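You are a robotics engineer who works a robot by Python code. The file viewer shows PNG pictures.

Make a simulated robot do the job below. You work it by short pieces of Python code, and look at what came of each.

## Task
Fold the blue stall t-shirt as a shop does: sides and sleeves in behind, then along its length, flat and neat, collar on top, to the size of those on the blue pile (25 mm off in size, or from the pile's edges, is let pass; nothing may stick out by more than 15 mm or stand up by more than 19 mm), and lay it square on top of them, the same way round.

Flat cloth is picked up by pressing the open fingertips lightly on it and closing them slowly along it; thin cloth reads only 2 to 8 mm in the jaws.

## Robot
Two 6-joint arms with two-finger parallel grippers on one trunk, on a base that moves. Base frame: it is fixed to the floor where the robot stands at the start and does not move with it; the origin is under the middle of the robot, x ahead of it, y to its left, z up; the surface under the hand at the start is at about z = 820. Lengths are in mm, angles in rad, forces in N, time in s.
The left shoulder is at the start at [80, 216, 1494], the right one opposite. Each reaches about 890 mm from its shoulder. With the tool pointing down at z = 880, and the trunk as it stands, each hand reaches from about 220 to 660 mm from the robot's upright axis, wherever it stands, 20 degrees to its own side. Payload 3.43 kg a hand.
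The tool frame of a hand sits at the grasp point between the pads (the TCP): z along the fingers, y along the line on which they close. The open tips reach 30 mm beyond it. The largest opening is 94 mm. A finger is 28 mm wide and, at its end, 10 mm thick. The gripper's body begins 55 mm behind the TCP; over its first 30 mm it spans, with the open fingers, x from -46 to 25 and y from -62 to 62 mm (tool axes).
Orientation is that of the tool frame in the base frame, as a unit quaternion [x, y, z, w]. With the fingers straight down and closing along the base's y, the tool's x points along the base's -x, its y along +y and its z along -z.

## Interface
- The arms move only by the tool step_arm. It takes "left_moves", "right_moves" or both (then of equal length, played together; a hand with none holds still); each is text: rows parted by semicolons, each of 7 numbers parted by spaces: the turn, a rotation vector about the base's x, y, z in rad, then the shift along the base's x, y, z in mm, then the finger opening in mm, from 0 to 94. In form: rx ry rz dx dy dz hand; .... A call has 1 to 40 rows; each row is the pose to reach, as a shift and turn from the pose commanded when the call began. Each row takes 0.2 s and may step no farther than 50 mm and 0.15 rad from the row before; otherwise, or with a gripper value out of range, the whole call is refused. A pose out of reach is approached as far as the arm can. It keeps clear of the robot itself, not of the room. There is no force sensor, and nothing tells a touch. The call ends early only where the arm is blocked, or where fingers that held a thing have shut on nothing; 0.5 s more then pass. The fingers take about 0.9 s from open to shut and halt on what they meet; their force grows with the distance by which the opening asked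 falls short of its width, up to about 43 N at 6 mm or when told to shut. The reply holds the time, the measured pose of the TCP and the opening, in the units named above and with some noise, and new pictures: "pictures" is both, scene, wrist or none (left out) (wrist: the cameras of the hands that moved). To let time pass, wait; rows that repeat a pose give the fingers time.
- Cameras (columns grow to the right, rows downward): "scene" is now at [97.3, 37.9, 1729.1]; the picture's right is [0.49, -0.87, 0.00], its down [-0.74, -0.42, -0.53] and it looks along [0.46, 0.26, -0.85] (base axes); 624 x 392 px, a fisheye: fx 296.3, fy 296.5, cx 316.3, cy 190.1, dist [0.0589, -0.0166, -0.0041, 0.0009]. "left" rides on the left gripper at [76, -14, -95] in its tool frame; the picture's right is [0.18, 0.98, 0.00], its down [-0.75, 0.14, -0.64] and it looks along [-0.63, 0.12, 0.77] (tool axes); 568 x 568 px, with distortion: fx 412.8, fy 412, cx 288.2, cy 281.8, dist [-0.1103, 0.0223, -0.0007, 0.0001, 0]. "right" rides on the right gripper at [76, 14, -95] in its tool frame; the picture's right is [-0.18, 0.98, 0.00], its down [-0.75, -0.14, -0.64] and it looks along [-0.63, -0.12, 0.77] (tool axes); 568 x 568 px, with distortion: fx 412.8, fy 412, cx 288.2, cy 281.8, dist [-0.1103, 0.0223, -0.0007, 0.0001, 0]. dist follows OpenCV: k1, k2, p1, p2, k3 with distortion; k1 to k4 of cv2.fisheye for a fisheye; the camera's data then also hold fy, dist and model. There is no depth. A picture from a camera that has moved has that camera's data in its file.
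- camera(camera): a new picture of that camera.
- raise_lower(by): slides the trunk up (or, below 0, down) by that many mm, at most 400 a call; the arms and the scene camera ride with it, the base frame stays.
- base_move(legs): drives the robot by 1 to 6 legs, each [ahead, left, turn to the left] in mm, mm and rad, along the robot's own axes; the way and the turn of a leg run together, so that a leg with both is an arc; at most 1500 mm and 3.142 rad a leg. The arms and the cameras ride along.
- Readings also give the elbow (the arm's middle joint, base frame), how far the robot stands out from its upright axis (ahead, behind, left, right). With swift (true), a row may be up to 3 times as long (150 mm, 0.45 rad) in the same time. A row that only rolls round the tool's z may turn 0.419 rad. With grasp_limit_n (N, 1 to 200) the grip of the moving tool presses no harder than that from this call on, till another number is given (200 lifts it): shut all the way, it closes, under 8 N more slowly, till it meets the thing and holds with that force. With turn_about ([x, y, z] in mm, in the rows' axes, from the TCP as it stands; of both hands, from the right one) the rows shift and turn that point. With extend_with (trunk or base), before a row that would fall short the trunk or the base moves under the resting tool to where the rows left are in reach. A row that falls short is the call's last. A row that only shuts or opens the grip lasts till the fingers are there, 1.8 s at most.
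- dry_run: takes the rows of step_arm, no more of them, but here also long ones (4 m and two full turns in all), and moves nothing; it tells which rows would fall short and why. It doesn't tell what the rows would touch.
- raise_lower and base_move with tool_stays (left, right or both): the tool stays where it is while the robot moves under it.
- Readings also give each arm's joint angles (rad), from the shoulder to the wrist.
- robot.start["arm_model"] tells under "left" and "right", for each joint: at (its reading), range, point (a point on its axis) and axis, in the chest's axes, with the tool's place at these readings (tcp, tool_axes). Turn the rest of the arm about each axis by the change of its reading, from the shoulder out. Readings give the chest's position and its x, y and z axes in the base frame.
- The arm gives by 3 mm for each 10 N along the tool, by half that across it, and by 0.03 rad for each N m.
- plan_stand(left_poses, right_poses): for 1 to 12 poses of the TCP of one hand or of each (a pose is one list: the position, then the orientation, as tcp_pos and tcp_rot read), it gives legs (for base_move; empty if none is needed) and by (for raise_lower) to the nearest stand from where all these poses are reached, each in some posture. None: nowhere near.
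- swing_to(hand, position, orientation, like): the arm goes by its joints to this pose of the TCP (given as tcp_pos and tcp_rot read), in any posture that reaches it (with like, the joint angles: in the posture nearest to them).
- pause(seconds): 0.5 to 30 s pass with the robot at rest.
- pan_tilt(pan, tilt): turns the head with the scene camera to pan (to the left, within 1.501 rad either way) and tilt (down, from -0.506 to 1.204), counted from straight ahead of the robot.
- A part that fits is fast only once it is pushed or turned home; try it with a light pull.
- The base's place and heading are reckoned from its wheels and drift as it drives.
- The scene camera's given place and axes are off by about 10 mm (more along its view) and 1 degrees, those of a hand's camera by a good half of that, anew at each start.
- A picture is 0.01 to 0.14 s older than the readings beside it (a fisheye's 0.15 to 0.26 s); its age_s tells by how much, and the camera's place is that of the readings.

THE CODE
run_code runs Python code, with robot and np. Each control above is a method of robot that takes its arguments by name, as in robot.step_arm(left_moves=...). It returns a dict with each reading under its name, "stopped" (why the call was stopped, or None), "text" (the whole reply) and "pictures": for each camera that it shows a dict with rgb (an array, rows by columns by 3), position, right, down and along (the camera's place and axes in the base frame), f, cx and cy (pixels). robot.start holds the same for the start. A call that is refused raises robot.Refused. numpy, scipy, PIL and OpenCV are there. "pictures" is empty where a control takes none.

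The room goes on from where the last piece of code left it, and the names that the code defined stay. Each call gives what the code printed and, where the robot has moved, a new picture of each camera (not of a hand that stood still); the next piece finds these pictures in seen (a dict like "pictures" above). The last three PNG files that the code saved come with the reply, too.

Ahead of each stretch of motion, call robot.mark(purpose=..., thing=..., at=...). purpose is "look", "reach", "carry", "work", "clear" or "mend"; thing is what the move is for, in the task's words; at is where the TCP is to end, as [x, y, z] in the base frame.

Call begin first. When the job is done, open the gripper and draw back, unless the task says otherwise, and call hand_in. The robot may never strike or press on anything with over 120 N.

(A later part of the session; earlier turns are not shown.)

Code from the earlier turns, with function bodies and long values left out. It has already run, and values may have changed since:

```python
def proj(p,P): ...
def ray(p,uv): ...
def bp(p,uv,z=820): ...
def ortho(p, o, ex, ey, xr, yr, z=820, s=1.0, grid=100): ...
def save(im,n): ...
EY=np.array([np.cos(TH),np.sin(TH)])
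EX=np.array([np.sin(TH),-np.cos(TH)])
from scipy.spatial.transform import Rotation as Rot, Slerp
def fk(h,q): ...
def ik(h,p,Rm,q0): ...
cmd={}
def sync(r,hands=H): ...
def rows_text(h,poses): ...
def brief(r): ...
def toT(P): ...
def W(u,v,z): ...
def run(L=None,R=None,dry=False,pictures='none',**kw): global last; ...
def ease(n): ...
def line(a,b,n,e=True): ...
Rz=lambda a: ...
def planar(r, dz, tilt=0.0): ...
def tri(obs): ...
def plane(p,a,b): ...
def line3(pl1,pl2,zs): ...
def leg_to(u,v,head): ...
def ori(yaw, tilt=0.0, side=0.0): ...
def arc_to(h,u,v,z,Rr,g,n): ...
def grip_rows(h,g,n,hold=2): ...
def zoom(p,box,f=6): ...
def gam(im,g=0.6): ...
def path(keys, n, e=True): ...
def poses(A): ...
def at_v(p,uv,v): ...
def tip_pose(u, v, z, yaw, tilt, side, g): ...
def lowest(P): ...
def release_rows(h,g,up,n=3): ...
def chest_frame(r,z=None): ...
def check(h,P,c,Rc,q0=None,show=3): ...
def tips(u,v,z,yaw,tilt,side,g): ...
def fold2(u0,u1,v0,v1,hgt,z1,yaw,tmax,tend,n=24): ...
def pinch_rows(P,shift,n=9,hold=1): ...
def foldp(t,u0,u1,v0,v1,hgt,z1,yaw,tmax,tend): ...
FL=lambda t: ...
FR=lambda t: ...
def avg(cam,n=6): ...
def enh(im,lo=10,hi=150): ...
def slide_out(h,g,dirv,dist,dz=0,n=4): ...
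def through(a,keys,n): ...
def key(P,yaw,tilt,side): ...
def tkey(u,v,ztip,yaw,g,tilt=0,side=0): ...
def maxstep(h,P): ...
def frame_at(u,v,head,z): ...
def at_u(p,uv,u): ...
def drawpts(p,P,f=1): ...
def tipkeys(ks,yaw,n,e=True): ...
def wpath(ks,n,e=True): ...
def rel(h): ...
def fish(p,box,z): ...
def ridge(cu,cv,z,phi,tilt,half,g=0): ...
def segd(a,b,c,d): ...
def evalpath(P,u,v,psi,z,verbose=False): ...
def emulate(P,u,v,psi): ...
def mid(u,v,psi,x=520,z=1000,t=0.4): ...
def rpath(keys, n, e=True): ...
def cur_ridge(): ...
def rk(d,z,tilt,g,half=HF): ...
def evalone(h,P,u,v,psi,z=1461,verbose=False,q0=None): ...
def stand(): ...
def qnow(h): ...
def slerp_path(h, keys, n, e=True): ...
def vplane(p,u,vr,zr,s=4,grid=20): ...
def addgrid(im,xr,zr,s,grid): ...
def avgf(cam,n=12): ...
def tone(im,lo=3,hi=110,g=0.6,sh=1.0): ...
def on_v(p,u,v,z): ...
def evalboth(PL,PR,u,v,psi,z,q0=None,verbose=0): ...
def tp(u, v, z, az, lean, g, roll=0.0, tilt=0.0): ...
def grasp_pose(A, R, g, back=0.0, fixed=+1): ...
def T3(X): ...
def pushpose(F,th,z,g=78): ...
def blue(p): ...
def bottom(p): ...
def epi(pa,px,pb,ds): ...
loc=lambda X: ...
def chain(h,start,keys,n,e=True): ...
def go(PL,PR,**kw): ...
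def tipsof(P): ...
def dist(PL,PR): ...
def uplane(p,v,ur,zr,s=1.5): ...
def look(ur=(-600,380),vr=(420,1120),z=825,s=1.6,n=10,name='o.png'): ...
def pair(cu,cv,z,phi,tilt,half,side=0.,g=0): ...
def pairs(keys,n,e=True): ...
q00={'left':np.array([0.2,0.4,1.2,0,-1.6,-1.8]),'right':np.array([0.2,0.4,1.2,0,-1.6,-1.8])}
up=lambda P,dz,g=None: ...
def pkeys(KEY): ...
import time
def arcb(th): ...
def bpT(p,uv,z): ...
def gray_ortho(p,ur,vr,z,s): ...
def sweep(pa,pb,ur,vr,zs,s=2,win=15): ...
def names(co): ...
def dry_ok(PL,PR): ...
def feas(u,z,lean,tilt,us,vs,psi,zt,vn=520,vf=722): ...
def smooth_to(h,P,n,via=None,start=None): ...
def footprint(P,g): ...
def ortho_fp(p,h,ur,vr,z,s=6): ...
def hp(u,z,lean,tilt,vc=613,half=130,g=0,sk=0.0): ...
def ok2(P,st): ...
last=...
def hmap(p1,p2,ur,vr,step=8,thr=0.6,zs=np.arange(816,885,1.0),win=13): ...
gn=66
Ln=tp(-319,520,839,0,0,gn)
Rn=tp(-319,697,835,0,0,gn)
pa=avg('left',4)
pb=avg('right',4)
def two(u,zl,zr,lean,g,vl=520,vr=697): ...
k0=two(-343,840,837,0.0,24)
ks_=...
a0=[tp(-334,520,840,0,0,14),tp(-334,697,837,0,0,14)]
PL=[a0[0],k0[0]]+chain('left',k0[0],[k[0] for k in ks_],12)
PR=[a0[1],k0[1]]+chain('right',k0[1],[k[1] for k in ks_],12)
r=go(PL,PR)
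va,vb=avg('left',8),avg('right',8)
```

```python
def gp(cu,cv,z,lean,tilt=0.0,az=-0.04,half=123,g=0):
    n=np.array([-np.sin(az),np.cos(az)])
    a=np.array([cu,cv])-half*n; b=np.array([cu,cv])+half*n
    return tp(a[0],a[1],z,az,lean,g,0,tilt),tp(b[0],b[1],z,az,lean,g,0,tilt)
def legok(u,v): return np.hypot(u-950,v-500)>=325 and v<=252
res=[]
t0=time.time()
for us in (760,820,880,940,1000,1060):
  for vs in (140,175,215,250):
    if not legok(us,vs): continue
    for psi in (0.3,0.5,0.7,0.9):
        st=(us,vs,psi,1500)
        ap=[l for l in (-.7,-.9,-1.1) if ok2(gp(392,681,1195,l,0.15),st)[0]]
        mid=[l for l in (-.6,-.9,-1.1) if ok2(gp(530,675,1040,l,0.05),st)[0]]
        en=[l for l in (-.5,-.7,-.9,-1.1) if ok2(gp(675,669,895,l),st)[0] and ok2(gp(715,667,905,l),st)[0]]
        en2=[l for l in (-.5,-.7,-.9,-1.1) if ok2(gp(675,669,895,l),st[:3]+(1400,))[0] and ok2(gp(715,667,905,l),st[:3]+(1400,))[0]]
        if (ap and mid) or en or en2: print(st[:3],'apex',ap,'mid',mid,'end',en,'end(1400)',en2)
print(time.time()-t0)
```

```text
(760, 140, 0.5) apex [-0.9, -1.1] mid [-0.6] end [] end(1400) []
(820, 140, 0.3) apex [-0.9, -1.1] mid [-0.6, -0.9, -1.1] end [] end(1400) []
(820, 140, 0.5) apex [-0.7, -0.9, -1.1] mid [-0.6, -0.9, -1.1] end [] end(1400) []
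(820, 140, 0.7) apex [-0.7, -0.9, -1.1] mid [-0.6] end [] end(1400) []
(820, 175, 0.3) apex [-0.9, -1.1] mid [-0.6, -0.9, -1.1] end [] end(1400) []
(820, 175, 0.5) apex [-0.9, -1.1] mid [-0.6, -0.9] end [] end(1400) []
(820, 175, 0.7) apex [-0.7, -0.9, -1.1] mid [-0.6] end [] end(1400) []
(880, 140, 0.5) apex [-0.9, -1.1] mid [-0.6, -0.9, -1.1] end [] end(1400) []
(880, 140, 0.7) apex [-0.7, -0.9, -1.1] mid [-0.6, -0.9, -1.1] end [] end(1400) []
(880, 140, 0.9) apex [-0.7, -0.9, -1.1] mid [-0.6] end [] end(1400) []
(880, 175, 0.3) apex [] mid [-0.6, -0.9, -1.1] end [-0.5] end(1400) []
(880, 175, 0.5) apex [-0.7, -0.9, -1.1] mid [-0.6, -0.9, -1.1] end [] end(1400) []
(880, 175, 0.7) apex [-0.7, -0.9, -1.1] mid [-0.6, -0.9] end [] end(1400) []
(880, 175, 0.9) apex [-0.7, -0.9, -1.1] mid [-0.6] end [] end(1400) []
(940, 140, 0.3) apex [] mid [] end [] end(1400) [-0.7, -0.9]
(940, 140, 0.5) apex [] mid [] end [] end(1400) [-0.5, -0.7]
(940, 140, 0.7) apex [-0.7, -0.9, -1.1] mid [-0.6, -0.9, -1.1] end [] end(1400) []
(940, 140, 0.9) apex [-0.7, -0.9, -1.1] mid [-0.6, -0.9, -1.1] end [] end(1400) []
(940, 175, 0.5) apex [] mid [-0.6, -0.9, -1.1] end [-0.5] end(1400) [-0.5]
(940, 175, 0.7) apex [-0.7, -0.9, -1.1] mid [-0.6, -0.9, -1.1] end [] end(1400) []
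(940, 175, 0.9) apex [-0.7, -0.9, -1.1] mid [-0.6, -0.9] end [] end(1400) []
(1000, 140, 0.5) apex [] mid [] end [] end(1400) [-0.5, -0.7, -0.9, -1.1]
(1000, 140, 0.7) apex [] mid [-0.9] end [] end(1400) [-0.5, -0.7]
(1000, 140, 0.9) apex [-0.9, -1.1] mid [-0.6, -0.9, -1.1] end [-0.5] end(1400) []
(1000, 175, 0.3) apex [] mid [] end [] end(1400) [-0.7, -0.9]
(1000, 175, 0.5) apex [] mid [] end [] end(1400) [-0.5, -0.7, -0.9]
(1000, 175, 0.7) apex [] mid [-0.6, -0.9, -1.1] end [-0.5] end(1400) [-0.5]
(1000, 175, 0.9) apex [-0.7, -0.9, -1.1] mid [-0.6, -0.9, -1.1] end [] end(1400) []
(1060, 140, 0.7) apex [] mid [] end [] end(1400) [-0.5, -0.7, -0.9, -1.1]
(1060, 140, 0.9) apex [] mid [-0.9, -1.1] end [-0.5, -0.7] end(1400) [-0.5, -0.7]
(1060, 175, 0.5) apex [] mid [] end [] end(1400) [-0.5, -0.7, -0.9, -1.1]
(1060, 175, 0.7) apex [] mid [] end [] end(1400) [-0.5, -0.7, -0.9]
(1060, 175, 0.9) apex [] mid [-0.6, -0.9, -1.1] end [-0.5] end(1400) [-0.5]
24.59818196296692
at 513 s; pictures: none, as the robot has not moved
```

```python
s0=stand(); print(s0)
Pn=tp(-395,480,823,0.15,0.28,40); Pf=tp(-390,727,823,0,0.32,40)
for us in (s0[0],-200,-240):
  for zt in (1497,1440,1400,1360):
    m,_=evalboth([Pn],[Pf],us,s0[1],s0[2],zt,q0=q00); print(round(us),zt,{k:m[k] for k in ('err','clear','elb','q3min','q5')})
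print('lift, same stand')
for (u,z) in [(-380,900),(-370,980),(-400,1040),(-450,1100),(-520,1150),(-580,1200)]:
    print(u,z,[(l,t) for l in (0,-.2,-.4,-.6,-.8,-1.0) for t in (0,0.15,0.3) if ok2(gp(u,604,z,l,t,0),(s0[0],s0[1],s0[2],1500))[0]])
print('high pose by stand')
for off in (380,430,480):
  for vs in (250,200,150):
    for psi in (0.36,0.6,0.8):
        print(off,vs,psi,[(l,t) for l in (-.7,-.9,-1.1) for t in (0,0.15) if ok2(gp(0,604,1200,l,t,0),(off,vs,psi,1500))[0]])
```

```text
(np.float64(-164.29074859496177), np.float64(250.46007651142142), 0.36, 1497.5)
-164 1497 {'err': 39.68, 'clear': 226.69, 'elb': 221.18, 'q3min': 0.23, 'q5': 0.57}
-164 1440 {'err': 10.89, 'clear': 223.97, 'elb': 222.08, 'q3min': 0.23, 'q5': 0.4}
-164 1400 {'err': 0.0, 'clear': 215.45, 'elb': 222.32, 'q3min': 0.54, 'q5': 0.28}
-164 1360 {'err': 0.0, 'clear': 209.81, 'elb': 222.01, 'q3min': 0.8, 'q5': 0.16}
-200 1497 {'err': 20.49, 'clear': 224.92, 'elb': 234.24, 'q3min': 0.23, 'q5': 0.61}
-200 1440 {'err': 0.0, 'clear': 212.87, 'elb': 237.15, 'q3min': 0.57, 'q5': 0.45}
-200 1400 {'err': 0.0, 'clear': 206.19, 'elb': 237.84, 'q3min': 0.85, 'q5': 0.3}
-200 1360 {'err': 0.0, 'clear': 201.94, 'elb': 237.11, 'q3min': 1.02, 'q5': 0.16}
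-240 1497 {'err': 0.06, 'clear': 223.12, 'elb': 249.0, 'q3min': 0.23, 'q5': 0.67}
-240 1440 {'err': 0.0, 'clear': 201.72, 'elb': 253.73, 'q3min': 0.87, 'q5': 0.38}
-240 1400 {'err': 0.0, 'clear': 196.32, 'elb': 254.8, 'q3min': 1.06, 'q5': 0.23}
-240 1360 {'err': 0.0, 'clear': 191.42, 'elb': 253.72, 'q3min': 1.21, 'q5': 0.1}
lift, same stand
-380 900 [(0, 0), (0, 0.15), (0, 0.3), (-0.2, 0), (-0.2, 0.15), (-0.2, 0.3), (-0.4, 0), (-0.4, 0.15), (-0.4, 0.3), (-0.6, 0), (-0.6, 0.15), (-0.6, 0.3), (-0.8, 0), (-0.8, 0.15), (-0.8, 0.3), (-1.0, 0.3)]
-370 980 [(0, 0), (0, 0.15), (0, 0.3), (-0.2, 0), (-0.2, 0.15), (-0.2, 0.3), (-0.4, 0.15), (-0.4, 0.3), (-0.6, 0.3)]
-400 1040 [(0, 0.15), (0, 0.3), (-0.2, 0.15), (-0.2, 0.3), (-0.4, 0.3)]
-450 1100 []
-520 1150 [(-0.8, 0.3), (-1.0, 0.3)]
-580 1200 [(-1.0, 0.15)]
high pose by stand
380 250 0.36 []
380 250 0.6 [(-1.1, 0.15)]
380 250 0.8 [(-1.1, 0.15)]
380 200 0.36 [(-1.1, 0.15)]
380 200 0.6 [(-1.1, 0.15)]
380 200 0.8 []
380 150 0.36 [(-1.1, 0.15)]
380 150 0.6 [(-1.1, 0), (-1.1, 0.15)]
380 150 0.8 [(-0.9, 0.15)]
430 250 0.36 [(-1.1, 0), (-1.1, 0.15)]
430 250 0.6 [(-0.9, 0.15), (-1.1, 0), (-1.1, 0.15)]
430 250 0.8 [(-0.9, 0), (-0.9, 0.15), (-1.1, 0), (-1.1, 0.15)]
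430 200 0.36 [(-0.9, 0.15), (-1.1, 0), (-1.1, 0.15)]
430 200 0.6 [(-0.9, 0.15), (-1.1, 0), (-1.1, 0.15)]
430 200 0.8 [(-0.9, 0), (-0.9, 0.15), (-1.1, 0), (-1.1, 0.15)]
430 150 0.36 [(-0.9, 0.15), (-1.1, 0), (-1.1, 0.15)]
430 150 0.6 [(-0.9, 0.15), (-1.1, 0), (-1.1, 0.15)]
430 150 0.8 [(-0.9, 0), (-0.9, 0.15), (-1.1, 0), (-1.1, 0.15)]
480 250 0.36 [(-0.9, 0), (-0.9, 0.15), (-1.1, 0), (-1.1, 0.15)]
480 250 0.6 [(-0.9, 0), (-0.9, 0.15), (-1.1, 0), (-1.1, 0.15)]
480 250 0.8 [(-0.9, 0), (-0.9, 0.15), (-1.1, 0), (-1.1, 0.15)]
480 200 0.36 [(-0.9, 0), (-0.9, 0.15), (-1.1, 0), (-1.1, 0.15)]
480 200 0.6 [(-0.9, 0), (-0.9, 0.15), (-1.1, 0), (-1.1, 0.15)]
480 200 0.8 [(-0.7, 0.15), (-0.9, 0), (-0.9, 0.15), (-1.1, 0), (-1.1, 0.15)]
480 150 0.36 [(-0.9, 0), (-0.9, 0.15), (-1.1, 0), (-1.1, 0.15)]
480 150 0.6 [(-0.7, 0.15), (-0.9, 0), (-0.9, 0.15), (-1.1, 0), (-1.1, 0.15)]
480 150 0.8 [(-0.7, 0.15), (-0.9, 0), (-0.9, 0.15), (-1.1, 0), (-1.1, 0.15)]
at 513 s; pictures: none, as the robot has not moved
```

```python
Ln=tp(-396,480,874,0.15,0.05,52); Rn=tp(-391,727,874,0,0.03,42)
PL=smooth_to('left',Ln,5); PR=smooth_to('right',Rn,5)
robot.mark(purpose='reach',thing='blue stall t-shirt: open corners of the folded packet',at=[float(x) for x in up(Ln,-50)[0]])
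r=go(PL,PR)
r=robot.raise_lower(by=-118,tool_stays='both'); sync(r); last=r; brief(r)
wa,wb=avg('left',8),avg('right',8)
hmap(va,wa,(-432,-290),(450,560))
hmap(vb,wb,(-432,-290),(670,760))
save(np.hstack([ortho_fp(wa,'left',(-440,-320),(440,560),834,6),gam(ortho_fp(wb,'right',(-440,-320),(660,780),834,6),0.7)]),'l2.png')
```

```text
every row is in reach
t 514.6 stopped None chest z 1497.5 base [171.9, 245.3, 0.739]
  left uvz [-398.1  479.6  904. ] grip 51.1 err [-0.4  0.5  0. ] rot err 0.006 q [-0.3  -0.34  1.92  0.05 -1.57  0.08] elb z 1144.0
  right uvz [-392.8  727.3  904.1] grip 42.7 err [-0.   0.9  0.1] rot err 0.005 q [-0.53  0.54  0.84 -0.02 -1.4   0.89] elb z 1206.0
t 517.1 stopped None chest z 1382.3 base [171.9, 245.3, 0.739]
  left uvz [-398.4  480.   904.3] grip 51.1 err [0. 0. 0.] rot err 0.000 q [-0.3  -0.31  2.26  0.05 -1.94  0.1 ] elb z 1026.0
  right uvz [-392.5  726.8  904.5] grip 42.7 err [0. 0. 0.] rot err 0.000 q [-0.53  0.49  1.28 -0.02 -1.8   0.89] elb z 1081.0
    -428 -420 -412 -404 -396 -388 -380 -372 -364 -356 -348 -340 -332 -324 -316 -308 -300 -292
556    .    .    .  836  835  831  841    .    .    .  854    .    .    .    .    .    .    .
548    .    .    .  837  839  831  845    .    .    .    .    .    .    .    .    .    .    .
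540    .    .    .  841  839  832  843    .    .    .    .    .    .    .    .    .    .    .
532    .    .    .  846  836  835  848  850    .    .    .    .    .    .    .    .    .  852
524    .    .    .  841  835    .    .  853    .    .    .    .    .    .    .    .  851  853
516    .    .    .    .  836    .  858    .    .    .    .    .    .    .    .  855  856  858
508    .    .  832  839  838    .  861  847    .    .    .    .    .    .    .  856  855  857
500    .    .  834  835  842    .  860  852    .    .    .    .    .    .  854  855  856  857
492  816    .  838  838  842    .  862  856    .    .    .  857  858  856  847    .    .  854
484  826  821  840  839  840  843  860  858  857    .  858  855  852  850  847  849  850  846
476    .  826  837  839  839  845    .  858  860  861  862  858  855  853  848  846  842    .
468    .    .  845  839  839  837  848  861  862  851  850  849  856    .  846  844  843    .
460    .    .    .  842  839  837  835  837  841  852  852  850  848  845  844  842  842  840
452  816  816  816  816  844  830  833  829  825  836  819  821  821  829  836  843  826  823
    -428 -420 -412 -404 -396 -388 -380 -372 -364 -356 -348 -340 -332 -324 -316 -308 -300 -292
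756    .    .    .    .    .  816  824  830  816    .    .    .    .    .    .    .    .    .
748    .    .    .    .    .  826  838  843  838    .    .    .    .    .    .    .    .  841
740    .    .    .    .    .  835  851  853  843    .    .    .    .    .    .    .  852  854
732    .    .    .    .  838  845  871  858    .    .    .    .    .    .    .    .  861  853
724    .    .  816  843  844  852  855  856  847    .    .  856  853    .  845  855  854  855
716    .    .  820  820  822  856  857  856  853  850  854  849  855  852  857  855  854  857
708    .  816  821  820    .  858  857  854  858  853  850  849  853  848  852  853  854  858
700    .  821  821  821  841  858  856  853  853    .  849  848  848  849  850  852  852  853
692  816  821  821  822  824  849  843  852  852  852  848  849  848  846  846  850  846  851
684  819  820  822  823  825    .  844    .  853  853  847  847  848  848  848  846  871    .
676  819  821  828  827  827  828  845  845  849  849  843  838  837  842  845  843  843  842
at 517 s; pictures: scene, right, left, l2.png
```

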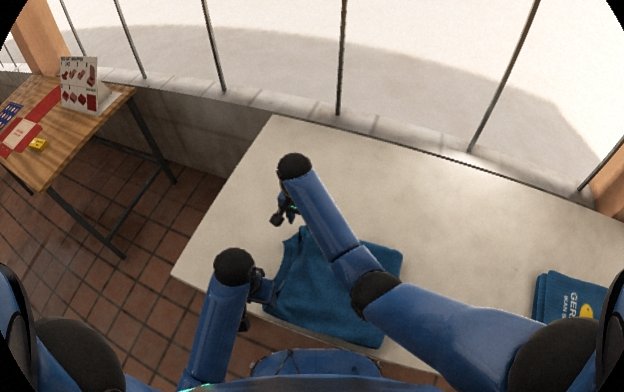

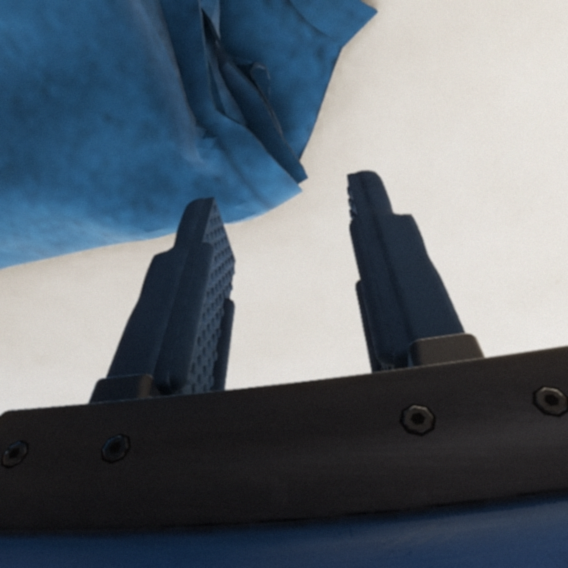

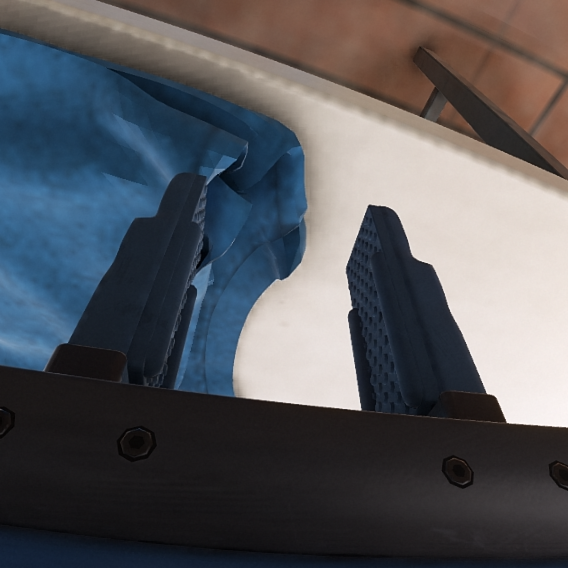

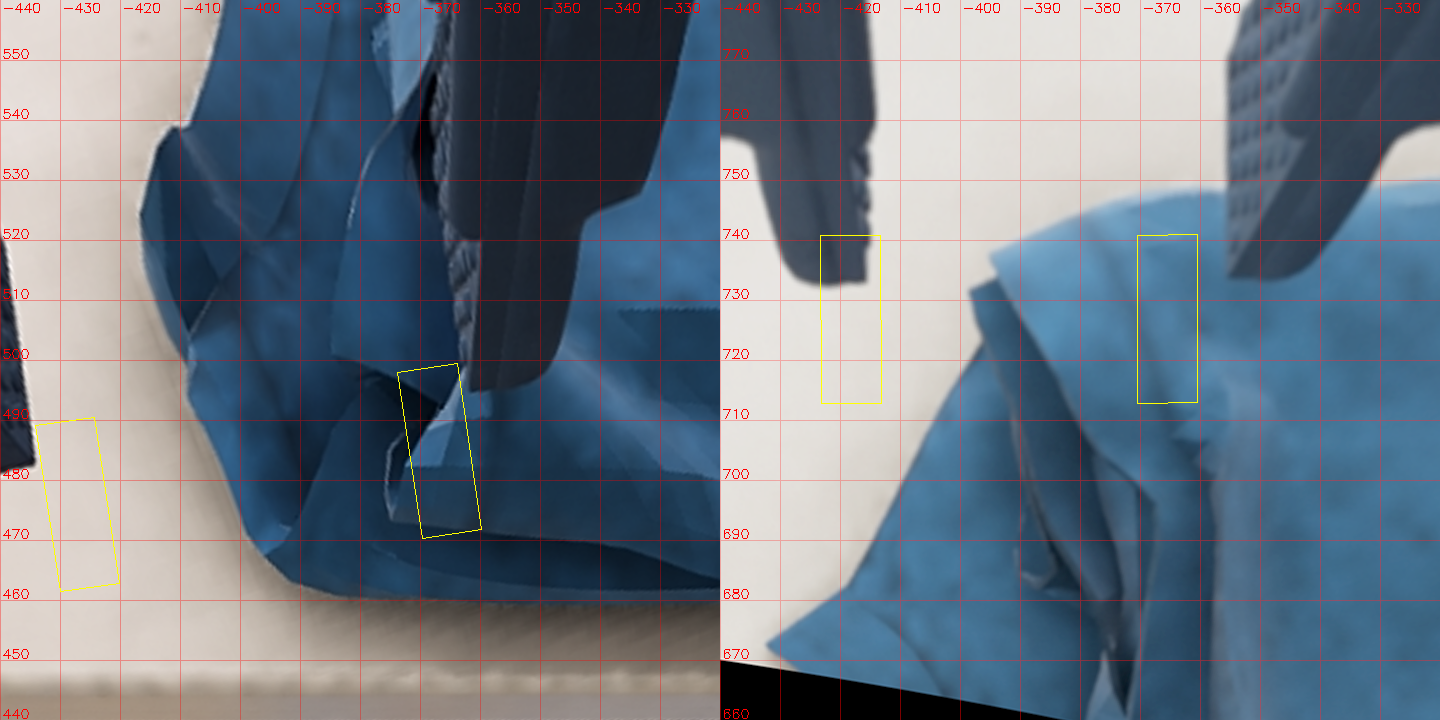

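```python
gl,gr=54,42
cL=(-385,477); cR=(-392,726)
Ln=tp(*cL,824,0.22,0.13,gl); Rn=tp(*cR,823,0,0.2,gr)
PL=smooth_to('left',up(Ln,40),3)+smooth_to('left',up(Ln,5),5,start=up(Ln,40))+[up(Ln,1),Ln,Ln]
PR=smooth_to('right',up(Rn,40),3)+smooth_to('right',up(Rn,5),5,start=up(Rn,40))+[up(Rn,1),Rn,Rn]
robot.mark(purpose='reach',thing='blue stall t-shirt: open corners of the folded packet',at=[float(x) for x in Ln[0]])
r=go(PL,PR)
pa=avg('left',4); pb=avg('right',4)
save(np.hstack([gam(zoom(pa,(100,30,480,380),2),0.75),gam(zoom(pb,(100,30,480,380),2),0.7)]),'l2.png')
save(np.hstack([gam(ortho_fp(pa,'left',(-440,-320),(440,560),828,6),0.75),gam(ortho_fp(pb,'right',(-440,-320),(660,780),826,6),0.7)]),'l3.png')
```

```text
every row is in reach
t 519.5 stopped None chest z 1382.4 base [171.9, 245.3, 0.739]
  left uvz [-388.1  475.4  855.3] grip 54.2 err [-0.4 -0.9  1.6] rot err 0.004 q [-0.27 -0.36  2.13  0.13 -1.76  0.16] elb z 1030.0
  right uvz [-397.9  726.   855.8] grip 42.1 err [ 0.1 -0.   3.4] rot err 0.008 q [-0.58  0.62  0.9  -0.12 -1.68  0.94] elb z 1110.0
at 520 s; pictures: scene, right, left, l2.png, l3.png
```

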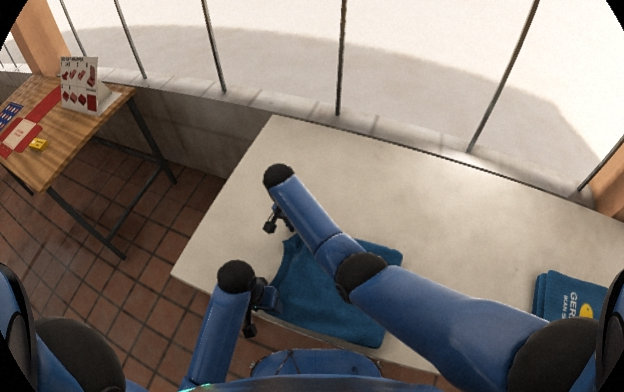

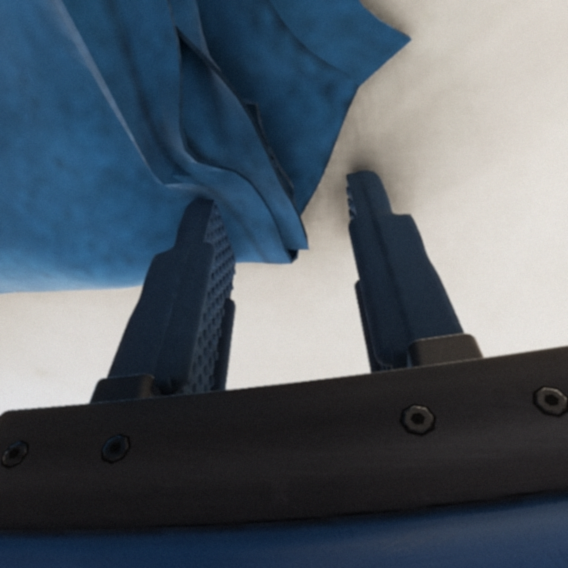

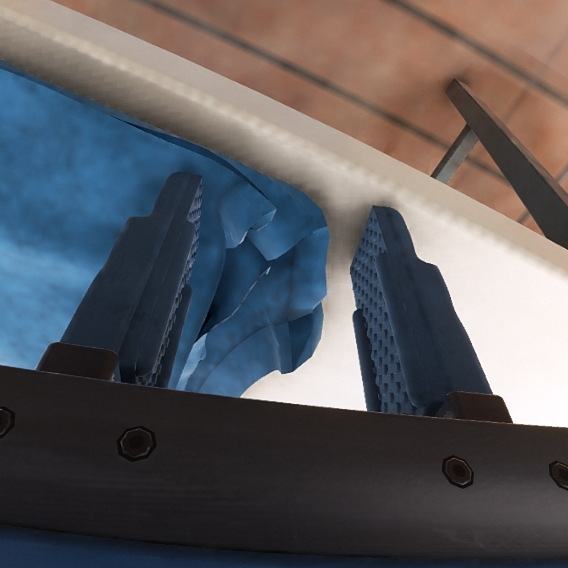

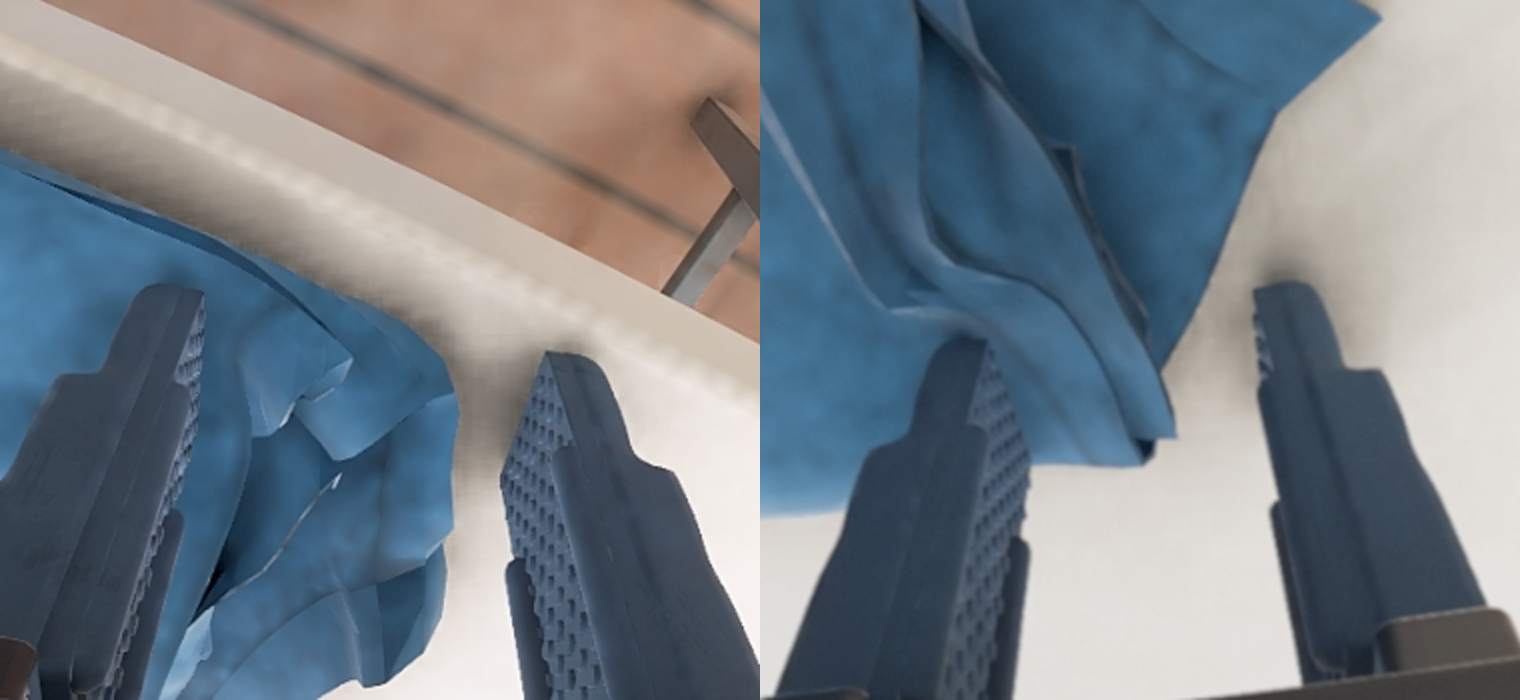

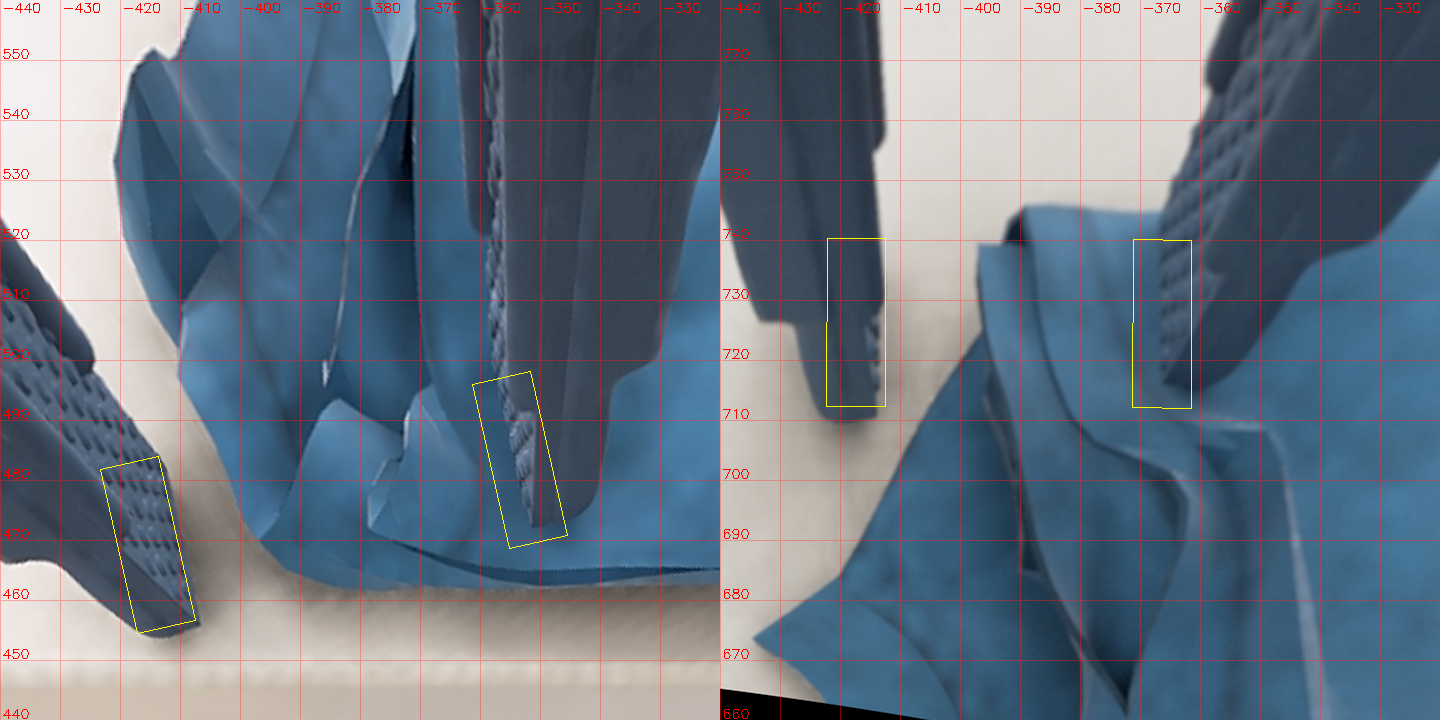

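```python
PL=[];PR=[]
for f,ll,lr in ((.9,.14,.22),(.8,.16,.25),(.7,.18,.28),(.6,.2,.31),(.5,.21,.33),(.4,.21,.33),(.28,.2,.3),(0,.18,.25),(0,.15,.2),(0,.15,.2)):
    PL.append(tp(*cL,824,0.22,ll,round(gl*f))); PR.append(tp(*cR,823.3,0,lr,round(gr*f)))
r=go(PL,PR)
if r is not None and r['stopped']:
    sync(last); r=go([up(cmd['left'],-1,0)],[up(cmd['right'],-1,0)])
pa=avg('left',4); pb=avg('right',4)
save(np.hstack([gam(zoom(pa,(150,50,430,330),2.7) if False else zoom(pa,(170,60,420,330),3),0.7),gam(zoom(pb,(170,60,420,330),3),0.65)]),'l2.png')
```

```text
every row is in reach
t 522.7 stopped None chest z 1379.9 base [171.9, 245.3, 0.739]
  left uvz [-388.2  476.8  857.5] grip 8.3 err [ 1.1 -0.8  3.8] rot err 0.006 q [-0.25 -0.36  2.14  0.16 -1.77  0.14] elb z 1027.0
  right uvz [-398.1  726.7  856.8] grip 4.1 err [0.6 0.4 4.1] rot err 0.012 q [-0.58  0.63  0.9  -0.13 -1.7   0.94] elb z 1108.0
at 523 s; pictures: scene, right, left, l2.png
```

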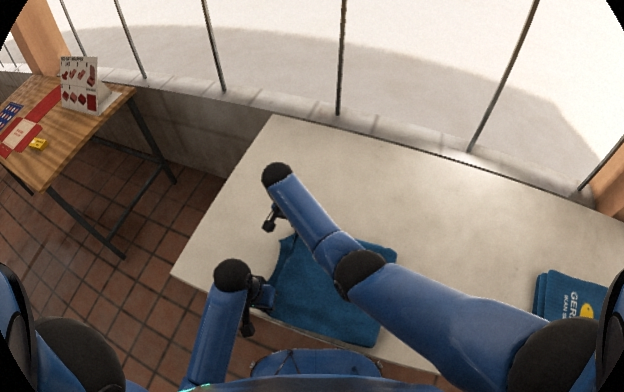

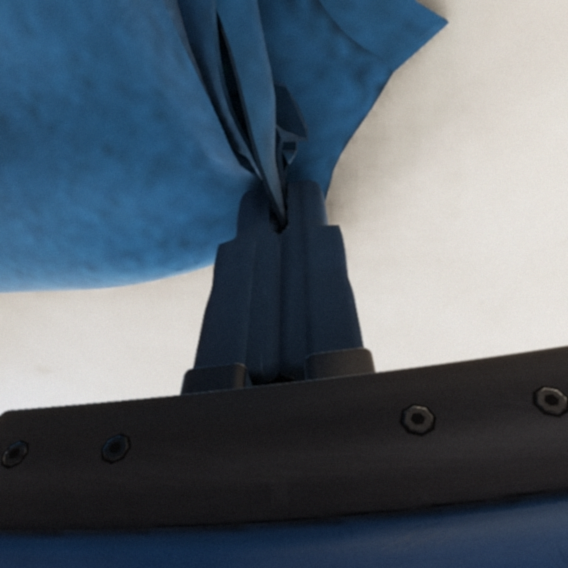

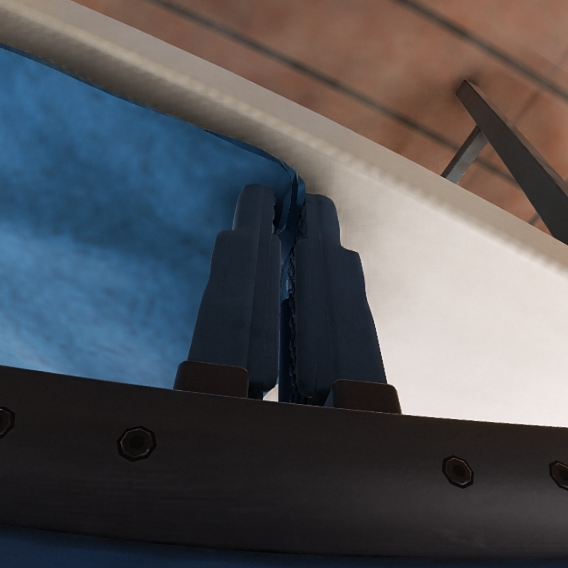

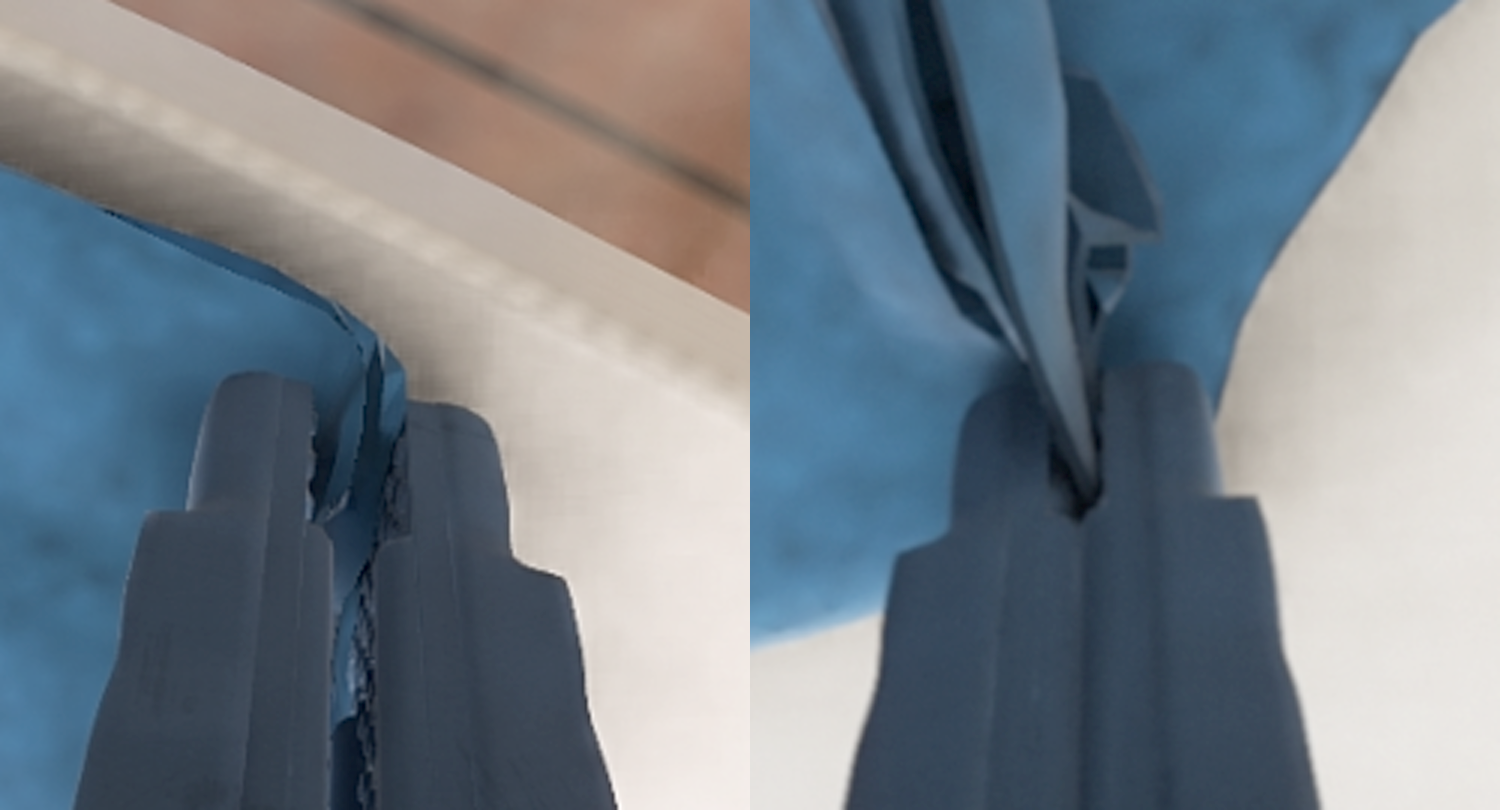

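```python
sync(last)
Lh=tp(*cL,829,0.22,0.15,0)
PR=smooth_to('right',tp(-372,724,834,-0.1,0.12,0),5,via=W(-390,726,880))
PL=smooth_to('left',Lh,5)
robot.mark(purpose='mend',thing='blue stall t-shirt: far corner, to catch the shoulder too',at=[float(x) for x in PR[-1][0]])
r=go(PL,PR)
pb=avg('right',6)
save(gam(ortho_fp(pb,'right',(-460,-320),(650,770),823,8),0.65),'l3.png')
p=look((-480,0),(420,820),832,2.4,n=10)
```

```text
every row is in reach
t 524.1 stopped None chest z 1379.9 base [171.9, 245.4, 0.739]
  left uvz [-389.7  476.2  858. ] grip 8.3 err [ 0.   0.3 -0.7] rot err 0.006 q [-0.24 -0.36  2.15  0.16 -1.77  0.13] elb z 1028.0
  right uvz [-375.   724.2  860.5] grip 4.1 err [ 0.1 -0.6 -3.3] rot err 0.008 q [-0.53  0.49  1.15 -0.06 -1.74  0.98] elb z 1078.0
at 524 s; pictures: scene, right, l3.png, o.png
```

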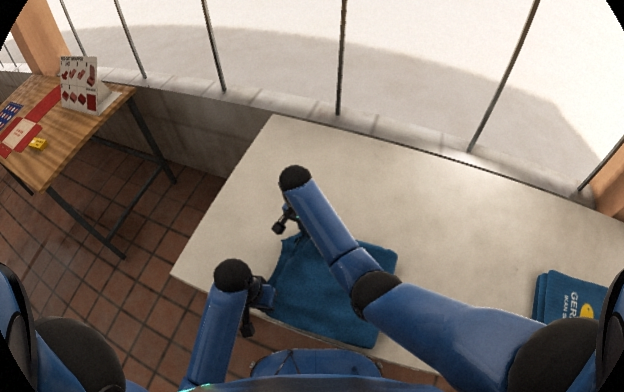

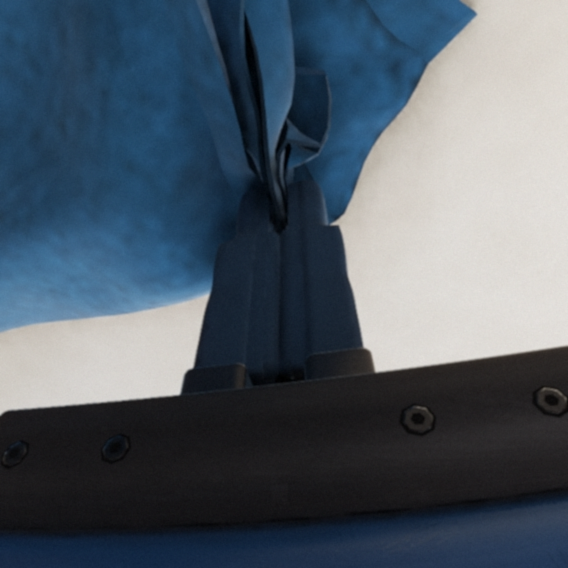

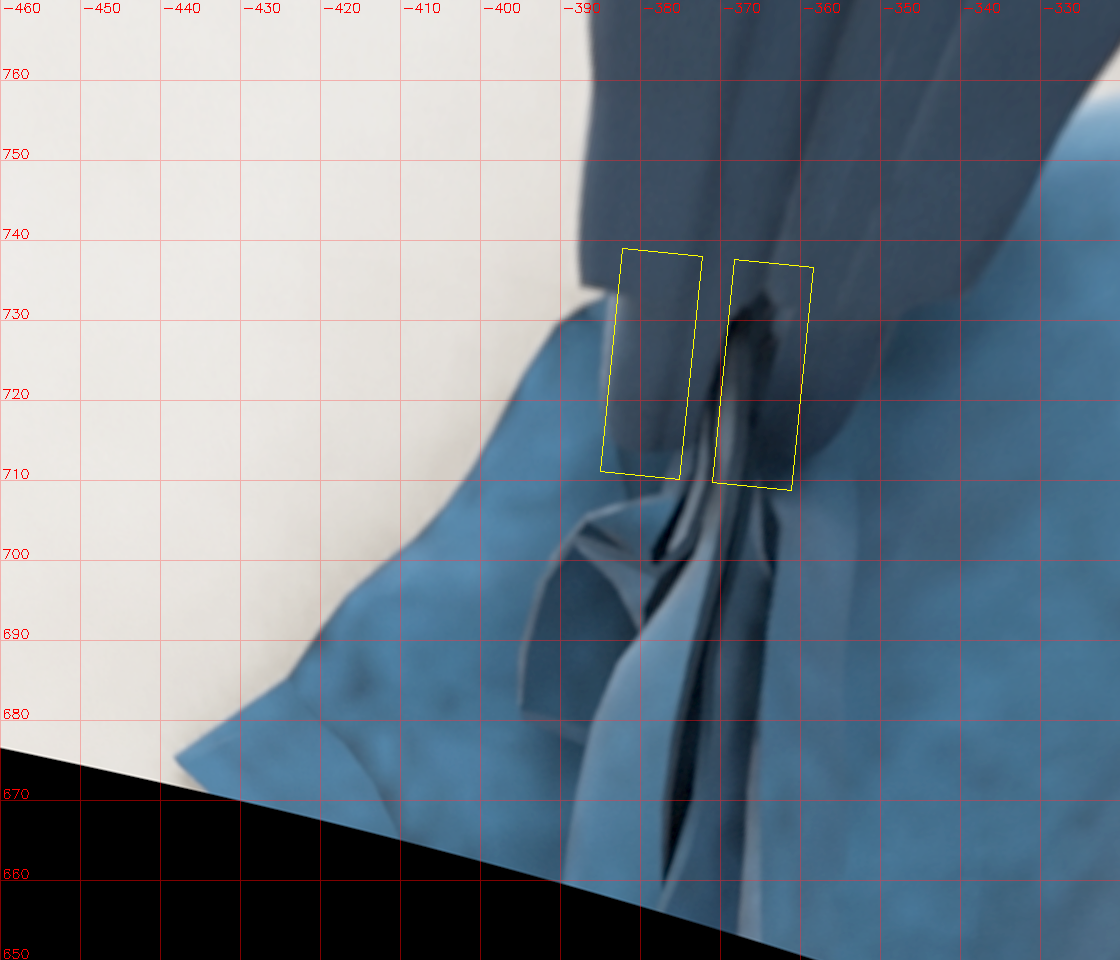

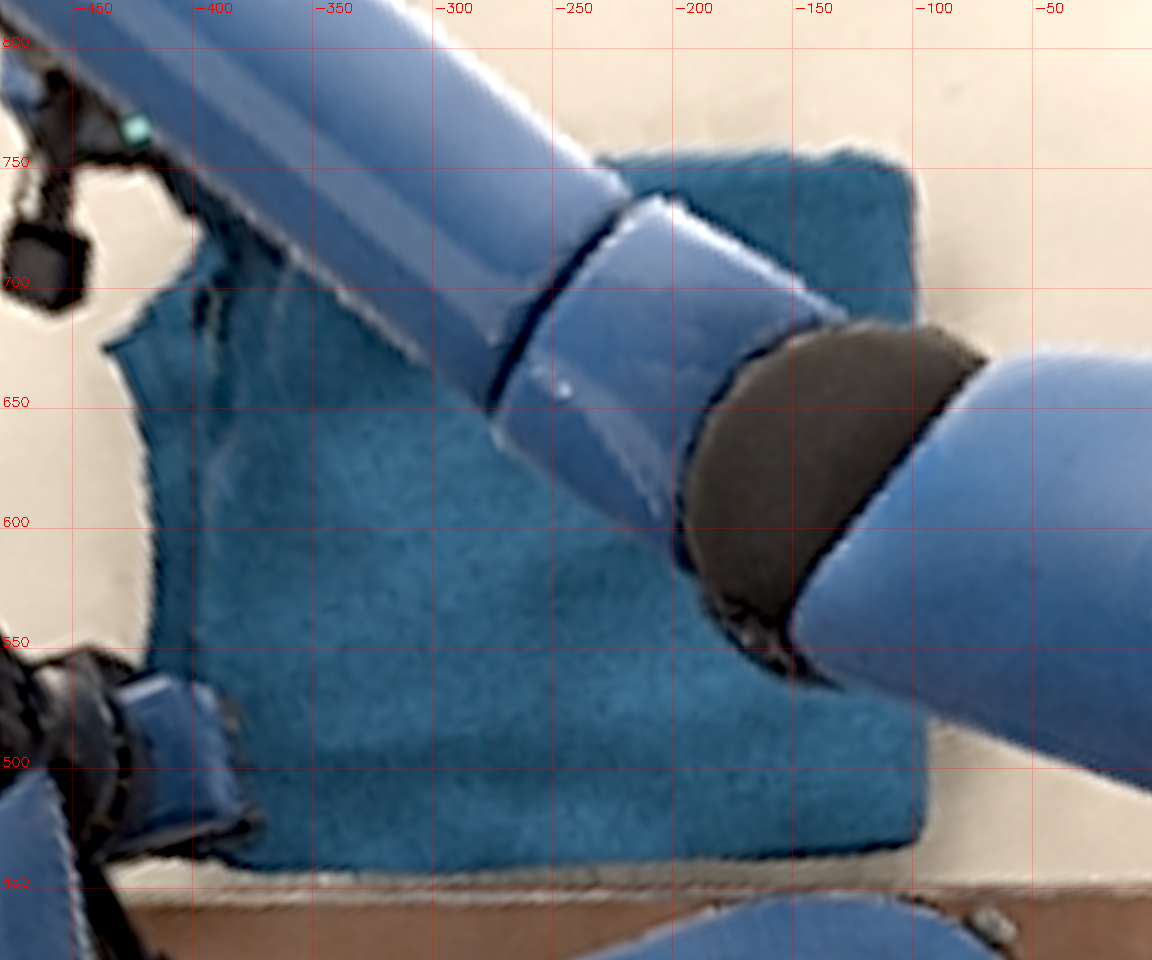

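```python
PR=smooth_to('right',tp(-356,722,862,-0.15,0.1,0),5,via=W(-372,724,885))
r=go(None,PR)
pb2=avg('right',6)
save(gam(ortho_fp(pb2,'right',(-460,-320),(650,770),823,8),0.65),'l3.png')
hmap(pb,pb2,(-446,-370),(660,745),step=6,zs=np.arange(812,860,1.0))
```

```text
every row is in reach
t 526.5 stopped None chest z 1379.8 base [171.9, 245.3, 0.739]
  left uvz [-389.7  476.3  857.9] grip 8.3 err [ 0.1  0.4 -0.8] rot err 0.006 q [-0.24 -0.36  2.15  0.16 -1.77  0.13] elb z 1028.0
  right uvz [-359.4  721.8  887.4] grip 4.1 err [-0.8  0.2 -4.5] rot err 0.010 q [-0.51  0.44  1.32 -0.05 -1.84  1.  ] elb z 1068.0
    -443 -437 -431 -425 -419 -413 -407 -401 -395 -389 -383 -377 -371
742    .    .    .    .    .    .    .    .    .    .    .    .    .
736    .    .    .    .    .    .    .    .    .    .    .    .    .
730    .    .    .    .    .    .    .    .    .    .    .    .  857
724    .    .    .    .    .    .    .    .    .    .    .    .    .
718    .    .    .    .    .  823    .    .    .    .    .    .    .
712    .    .    .    .    .  836    .    .    .    .    .    .    .
706    .    .    .    .    .  848    .    .    .    .    .    .    .
700    .    .    .    .    .  859    .    .    .    .    .    .    .
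694    .  813    .    .    .    .    .    .    .    .    .    .  819
688    .  821  839  855    .    .    .    .    .    .    .    .    .
682    .    .  845  859    .    .    .    .    .    .    .    .    .
676    .    .    .    .    .    .    .    .    .    .    .    .  843
670    .    .    .    .    .    .    .    .    .    .    .    .  849
664    .    .    .    .    .    .    .    .    .    .    .  856  854
at 527 s; pictures: scene, right, l3.png
```

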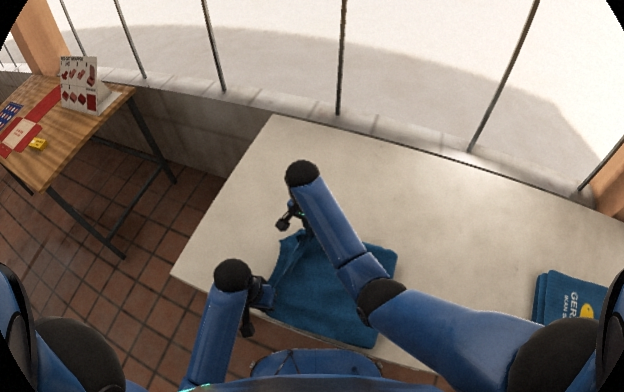

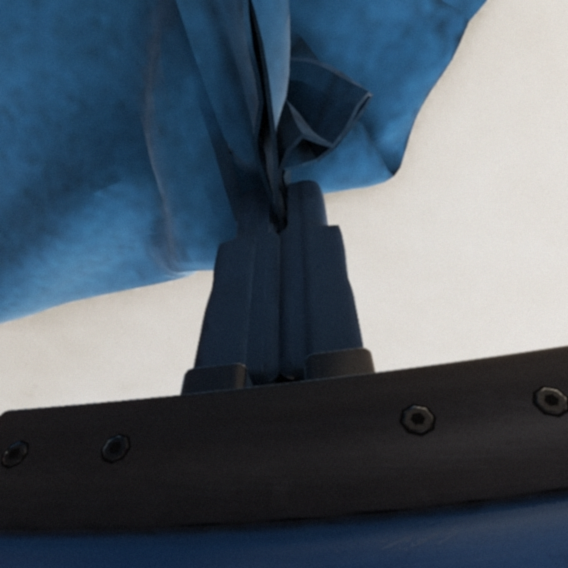

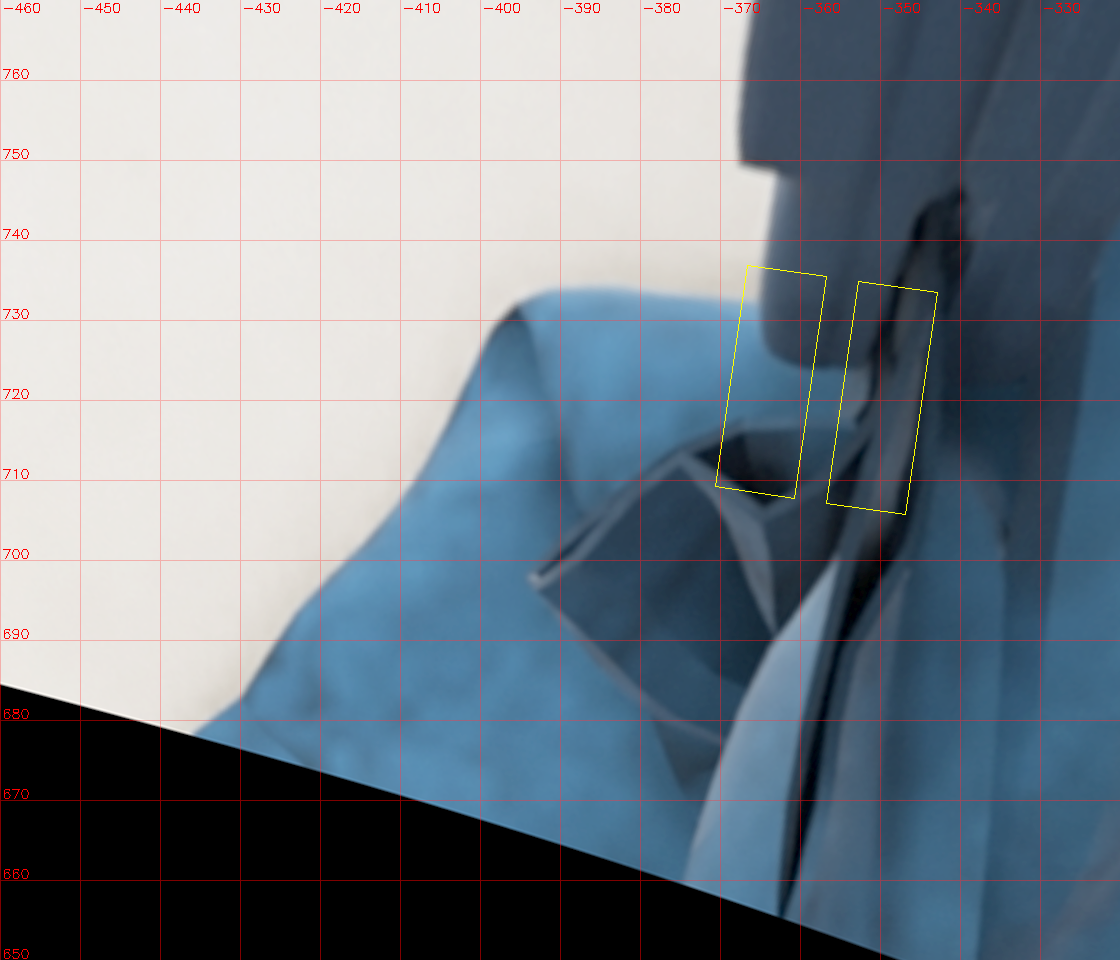

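```python
cmd['left']=(cmd['left'][0]-np.array([1.1,-0.8,3.8]),cmd['left'][1],cmd['left'][2])
cmd['right']=(cmd['right'][0]-np.array([0.6,0.4,4.1]),Rot.from_quat(last['right_tcp_rot']),0)
azr=-0.2; dB=np.array([-np.cos(azr),-np.sin(azr)]); A0=np.array([-352.,718.5])
def fr(g,lean,zA):
    c=A0+dB*max(g,4)/2
    return tp(c[0],c[1],zA-max(g,4)/2*np.sin(lean),azr,lean,g)
PR=smooth_to('right',fr(0,0.02,829),6)
for g in (12,22,32,42,44): PR.append(fr(g,0.02,828.5))
PR+=[fr(44,0.06,827),fr(44,0.105,824),fr(44,0.105,822.5),fr(44,0.105,822.5)]
robot.mark(purpose='mend',thing='blue stall t-shirt: far corner, to catch the shoulder too',at=[float(x) for x in PR[-1][0]])
r=go(None,PR)
pb3=avg('right',6)
save(np.hstack([gam(ortho_fp(pb3,'right',(-440,-320),(660,770),824,6),0.65),gam(zoom(pb3,(120,30,450,360),2),0.65)]),'l3.png')
```

```text
every row is in reach
t 530.0 stopped None chest z 1380.0 base [171.9, 245.3, 0.739]
  left uvz [-389.5  475.6  858.1] grip 8.1 err [ 0.6 -0.9  3.2] rot err 0.005 q [-0.24 -0.36  2.15  0.16 -1.77  0.13] elb z 1028.0
  right uvz [-377.2  723.6  855.2] grip 42.8 err [-0.1  0.6  5.2] rot err 0.007 q [-0.53  0.5   1.11 -0.05 -1.72  1.09] elb z 1081.0
at 530 s; pictures: scene, right, l3.png
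```

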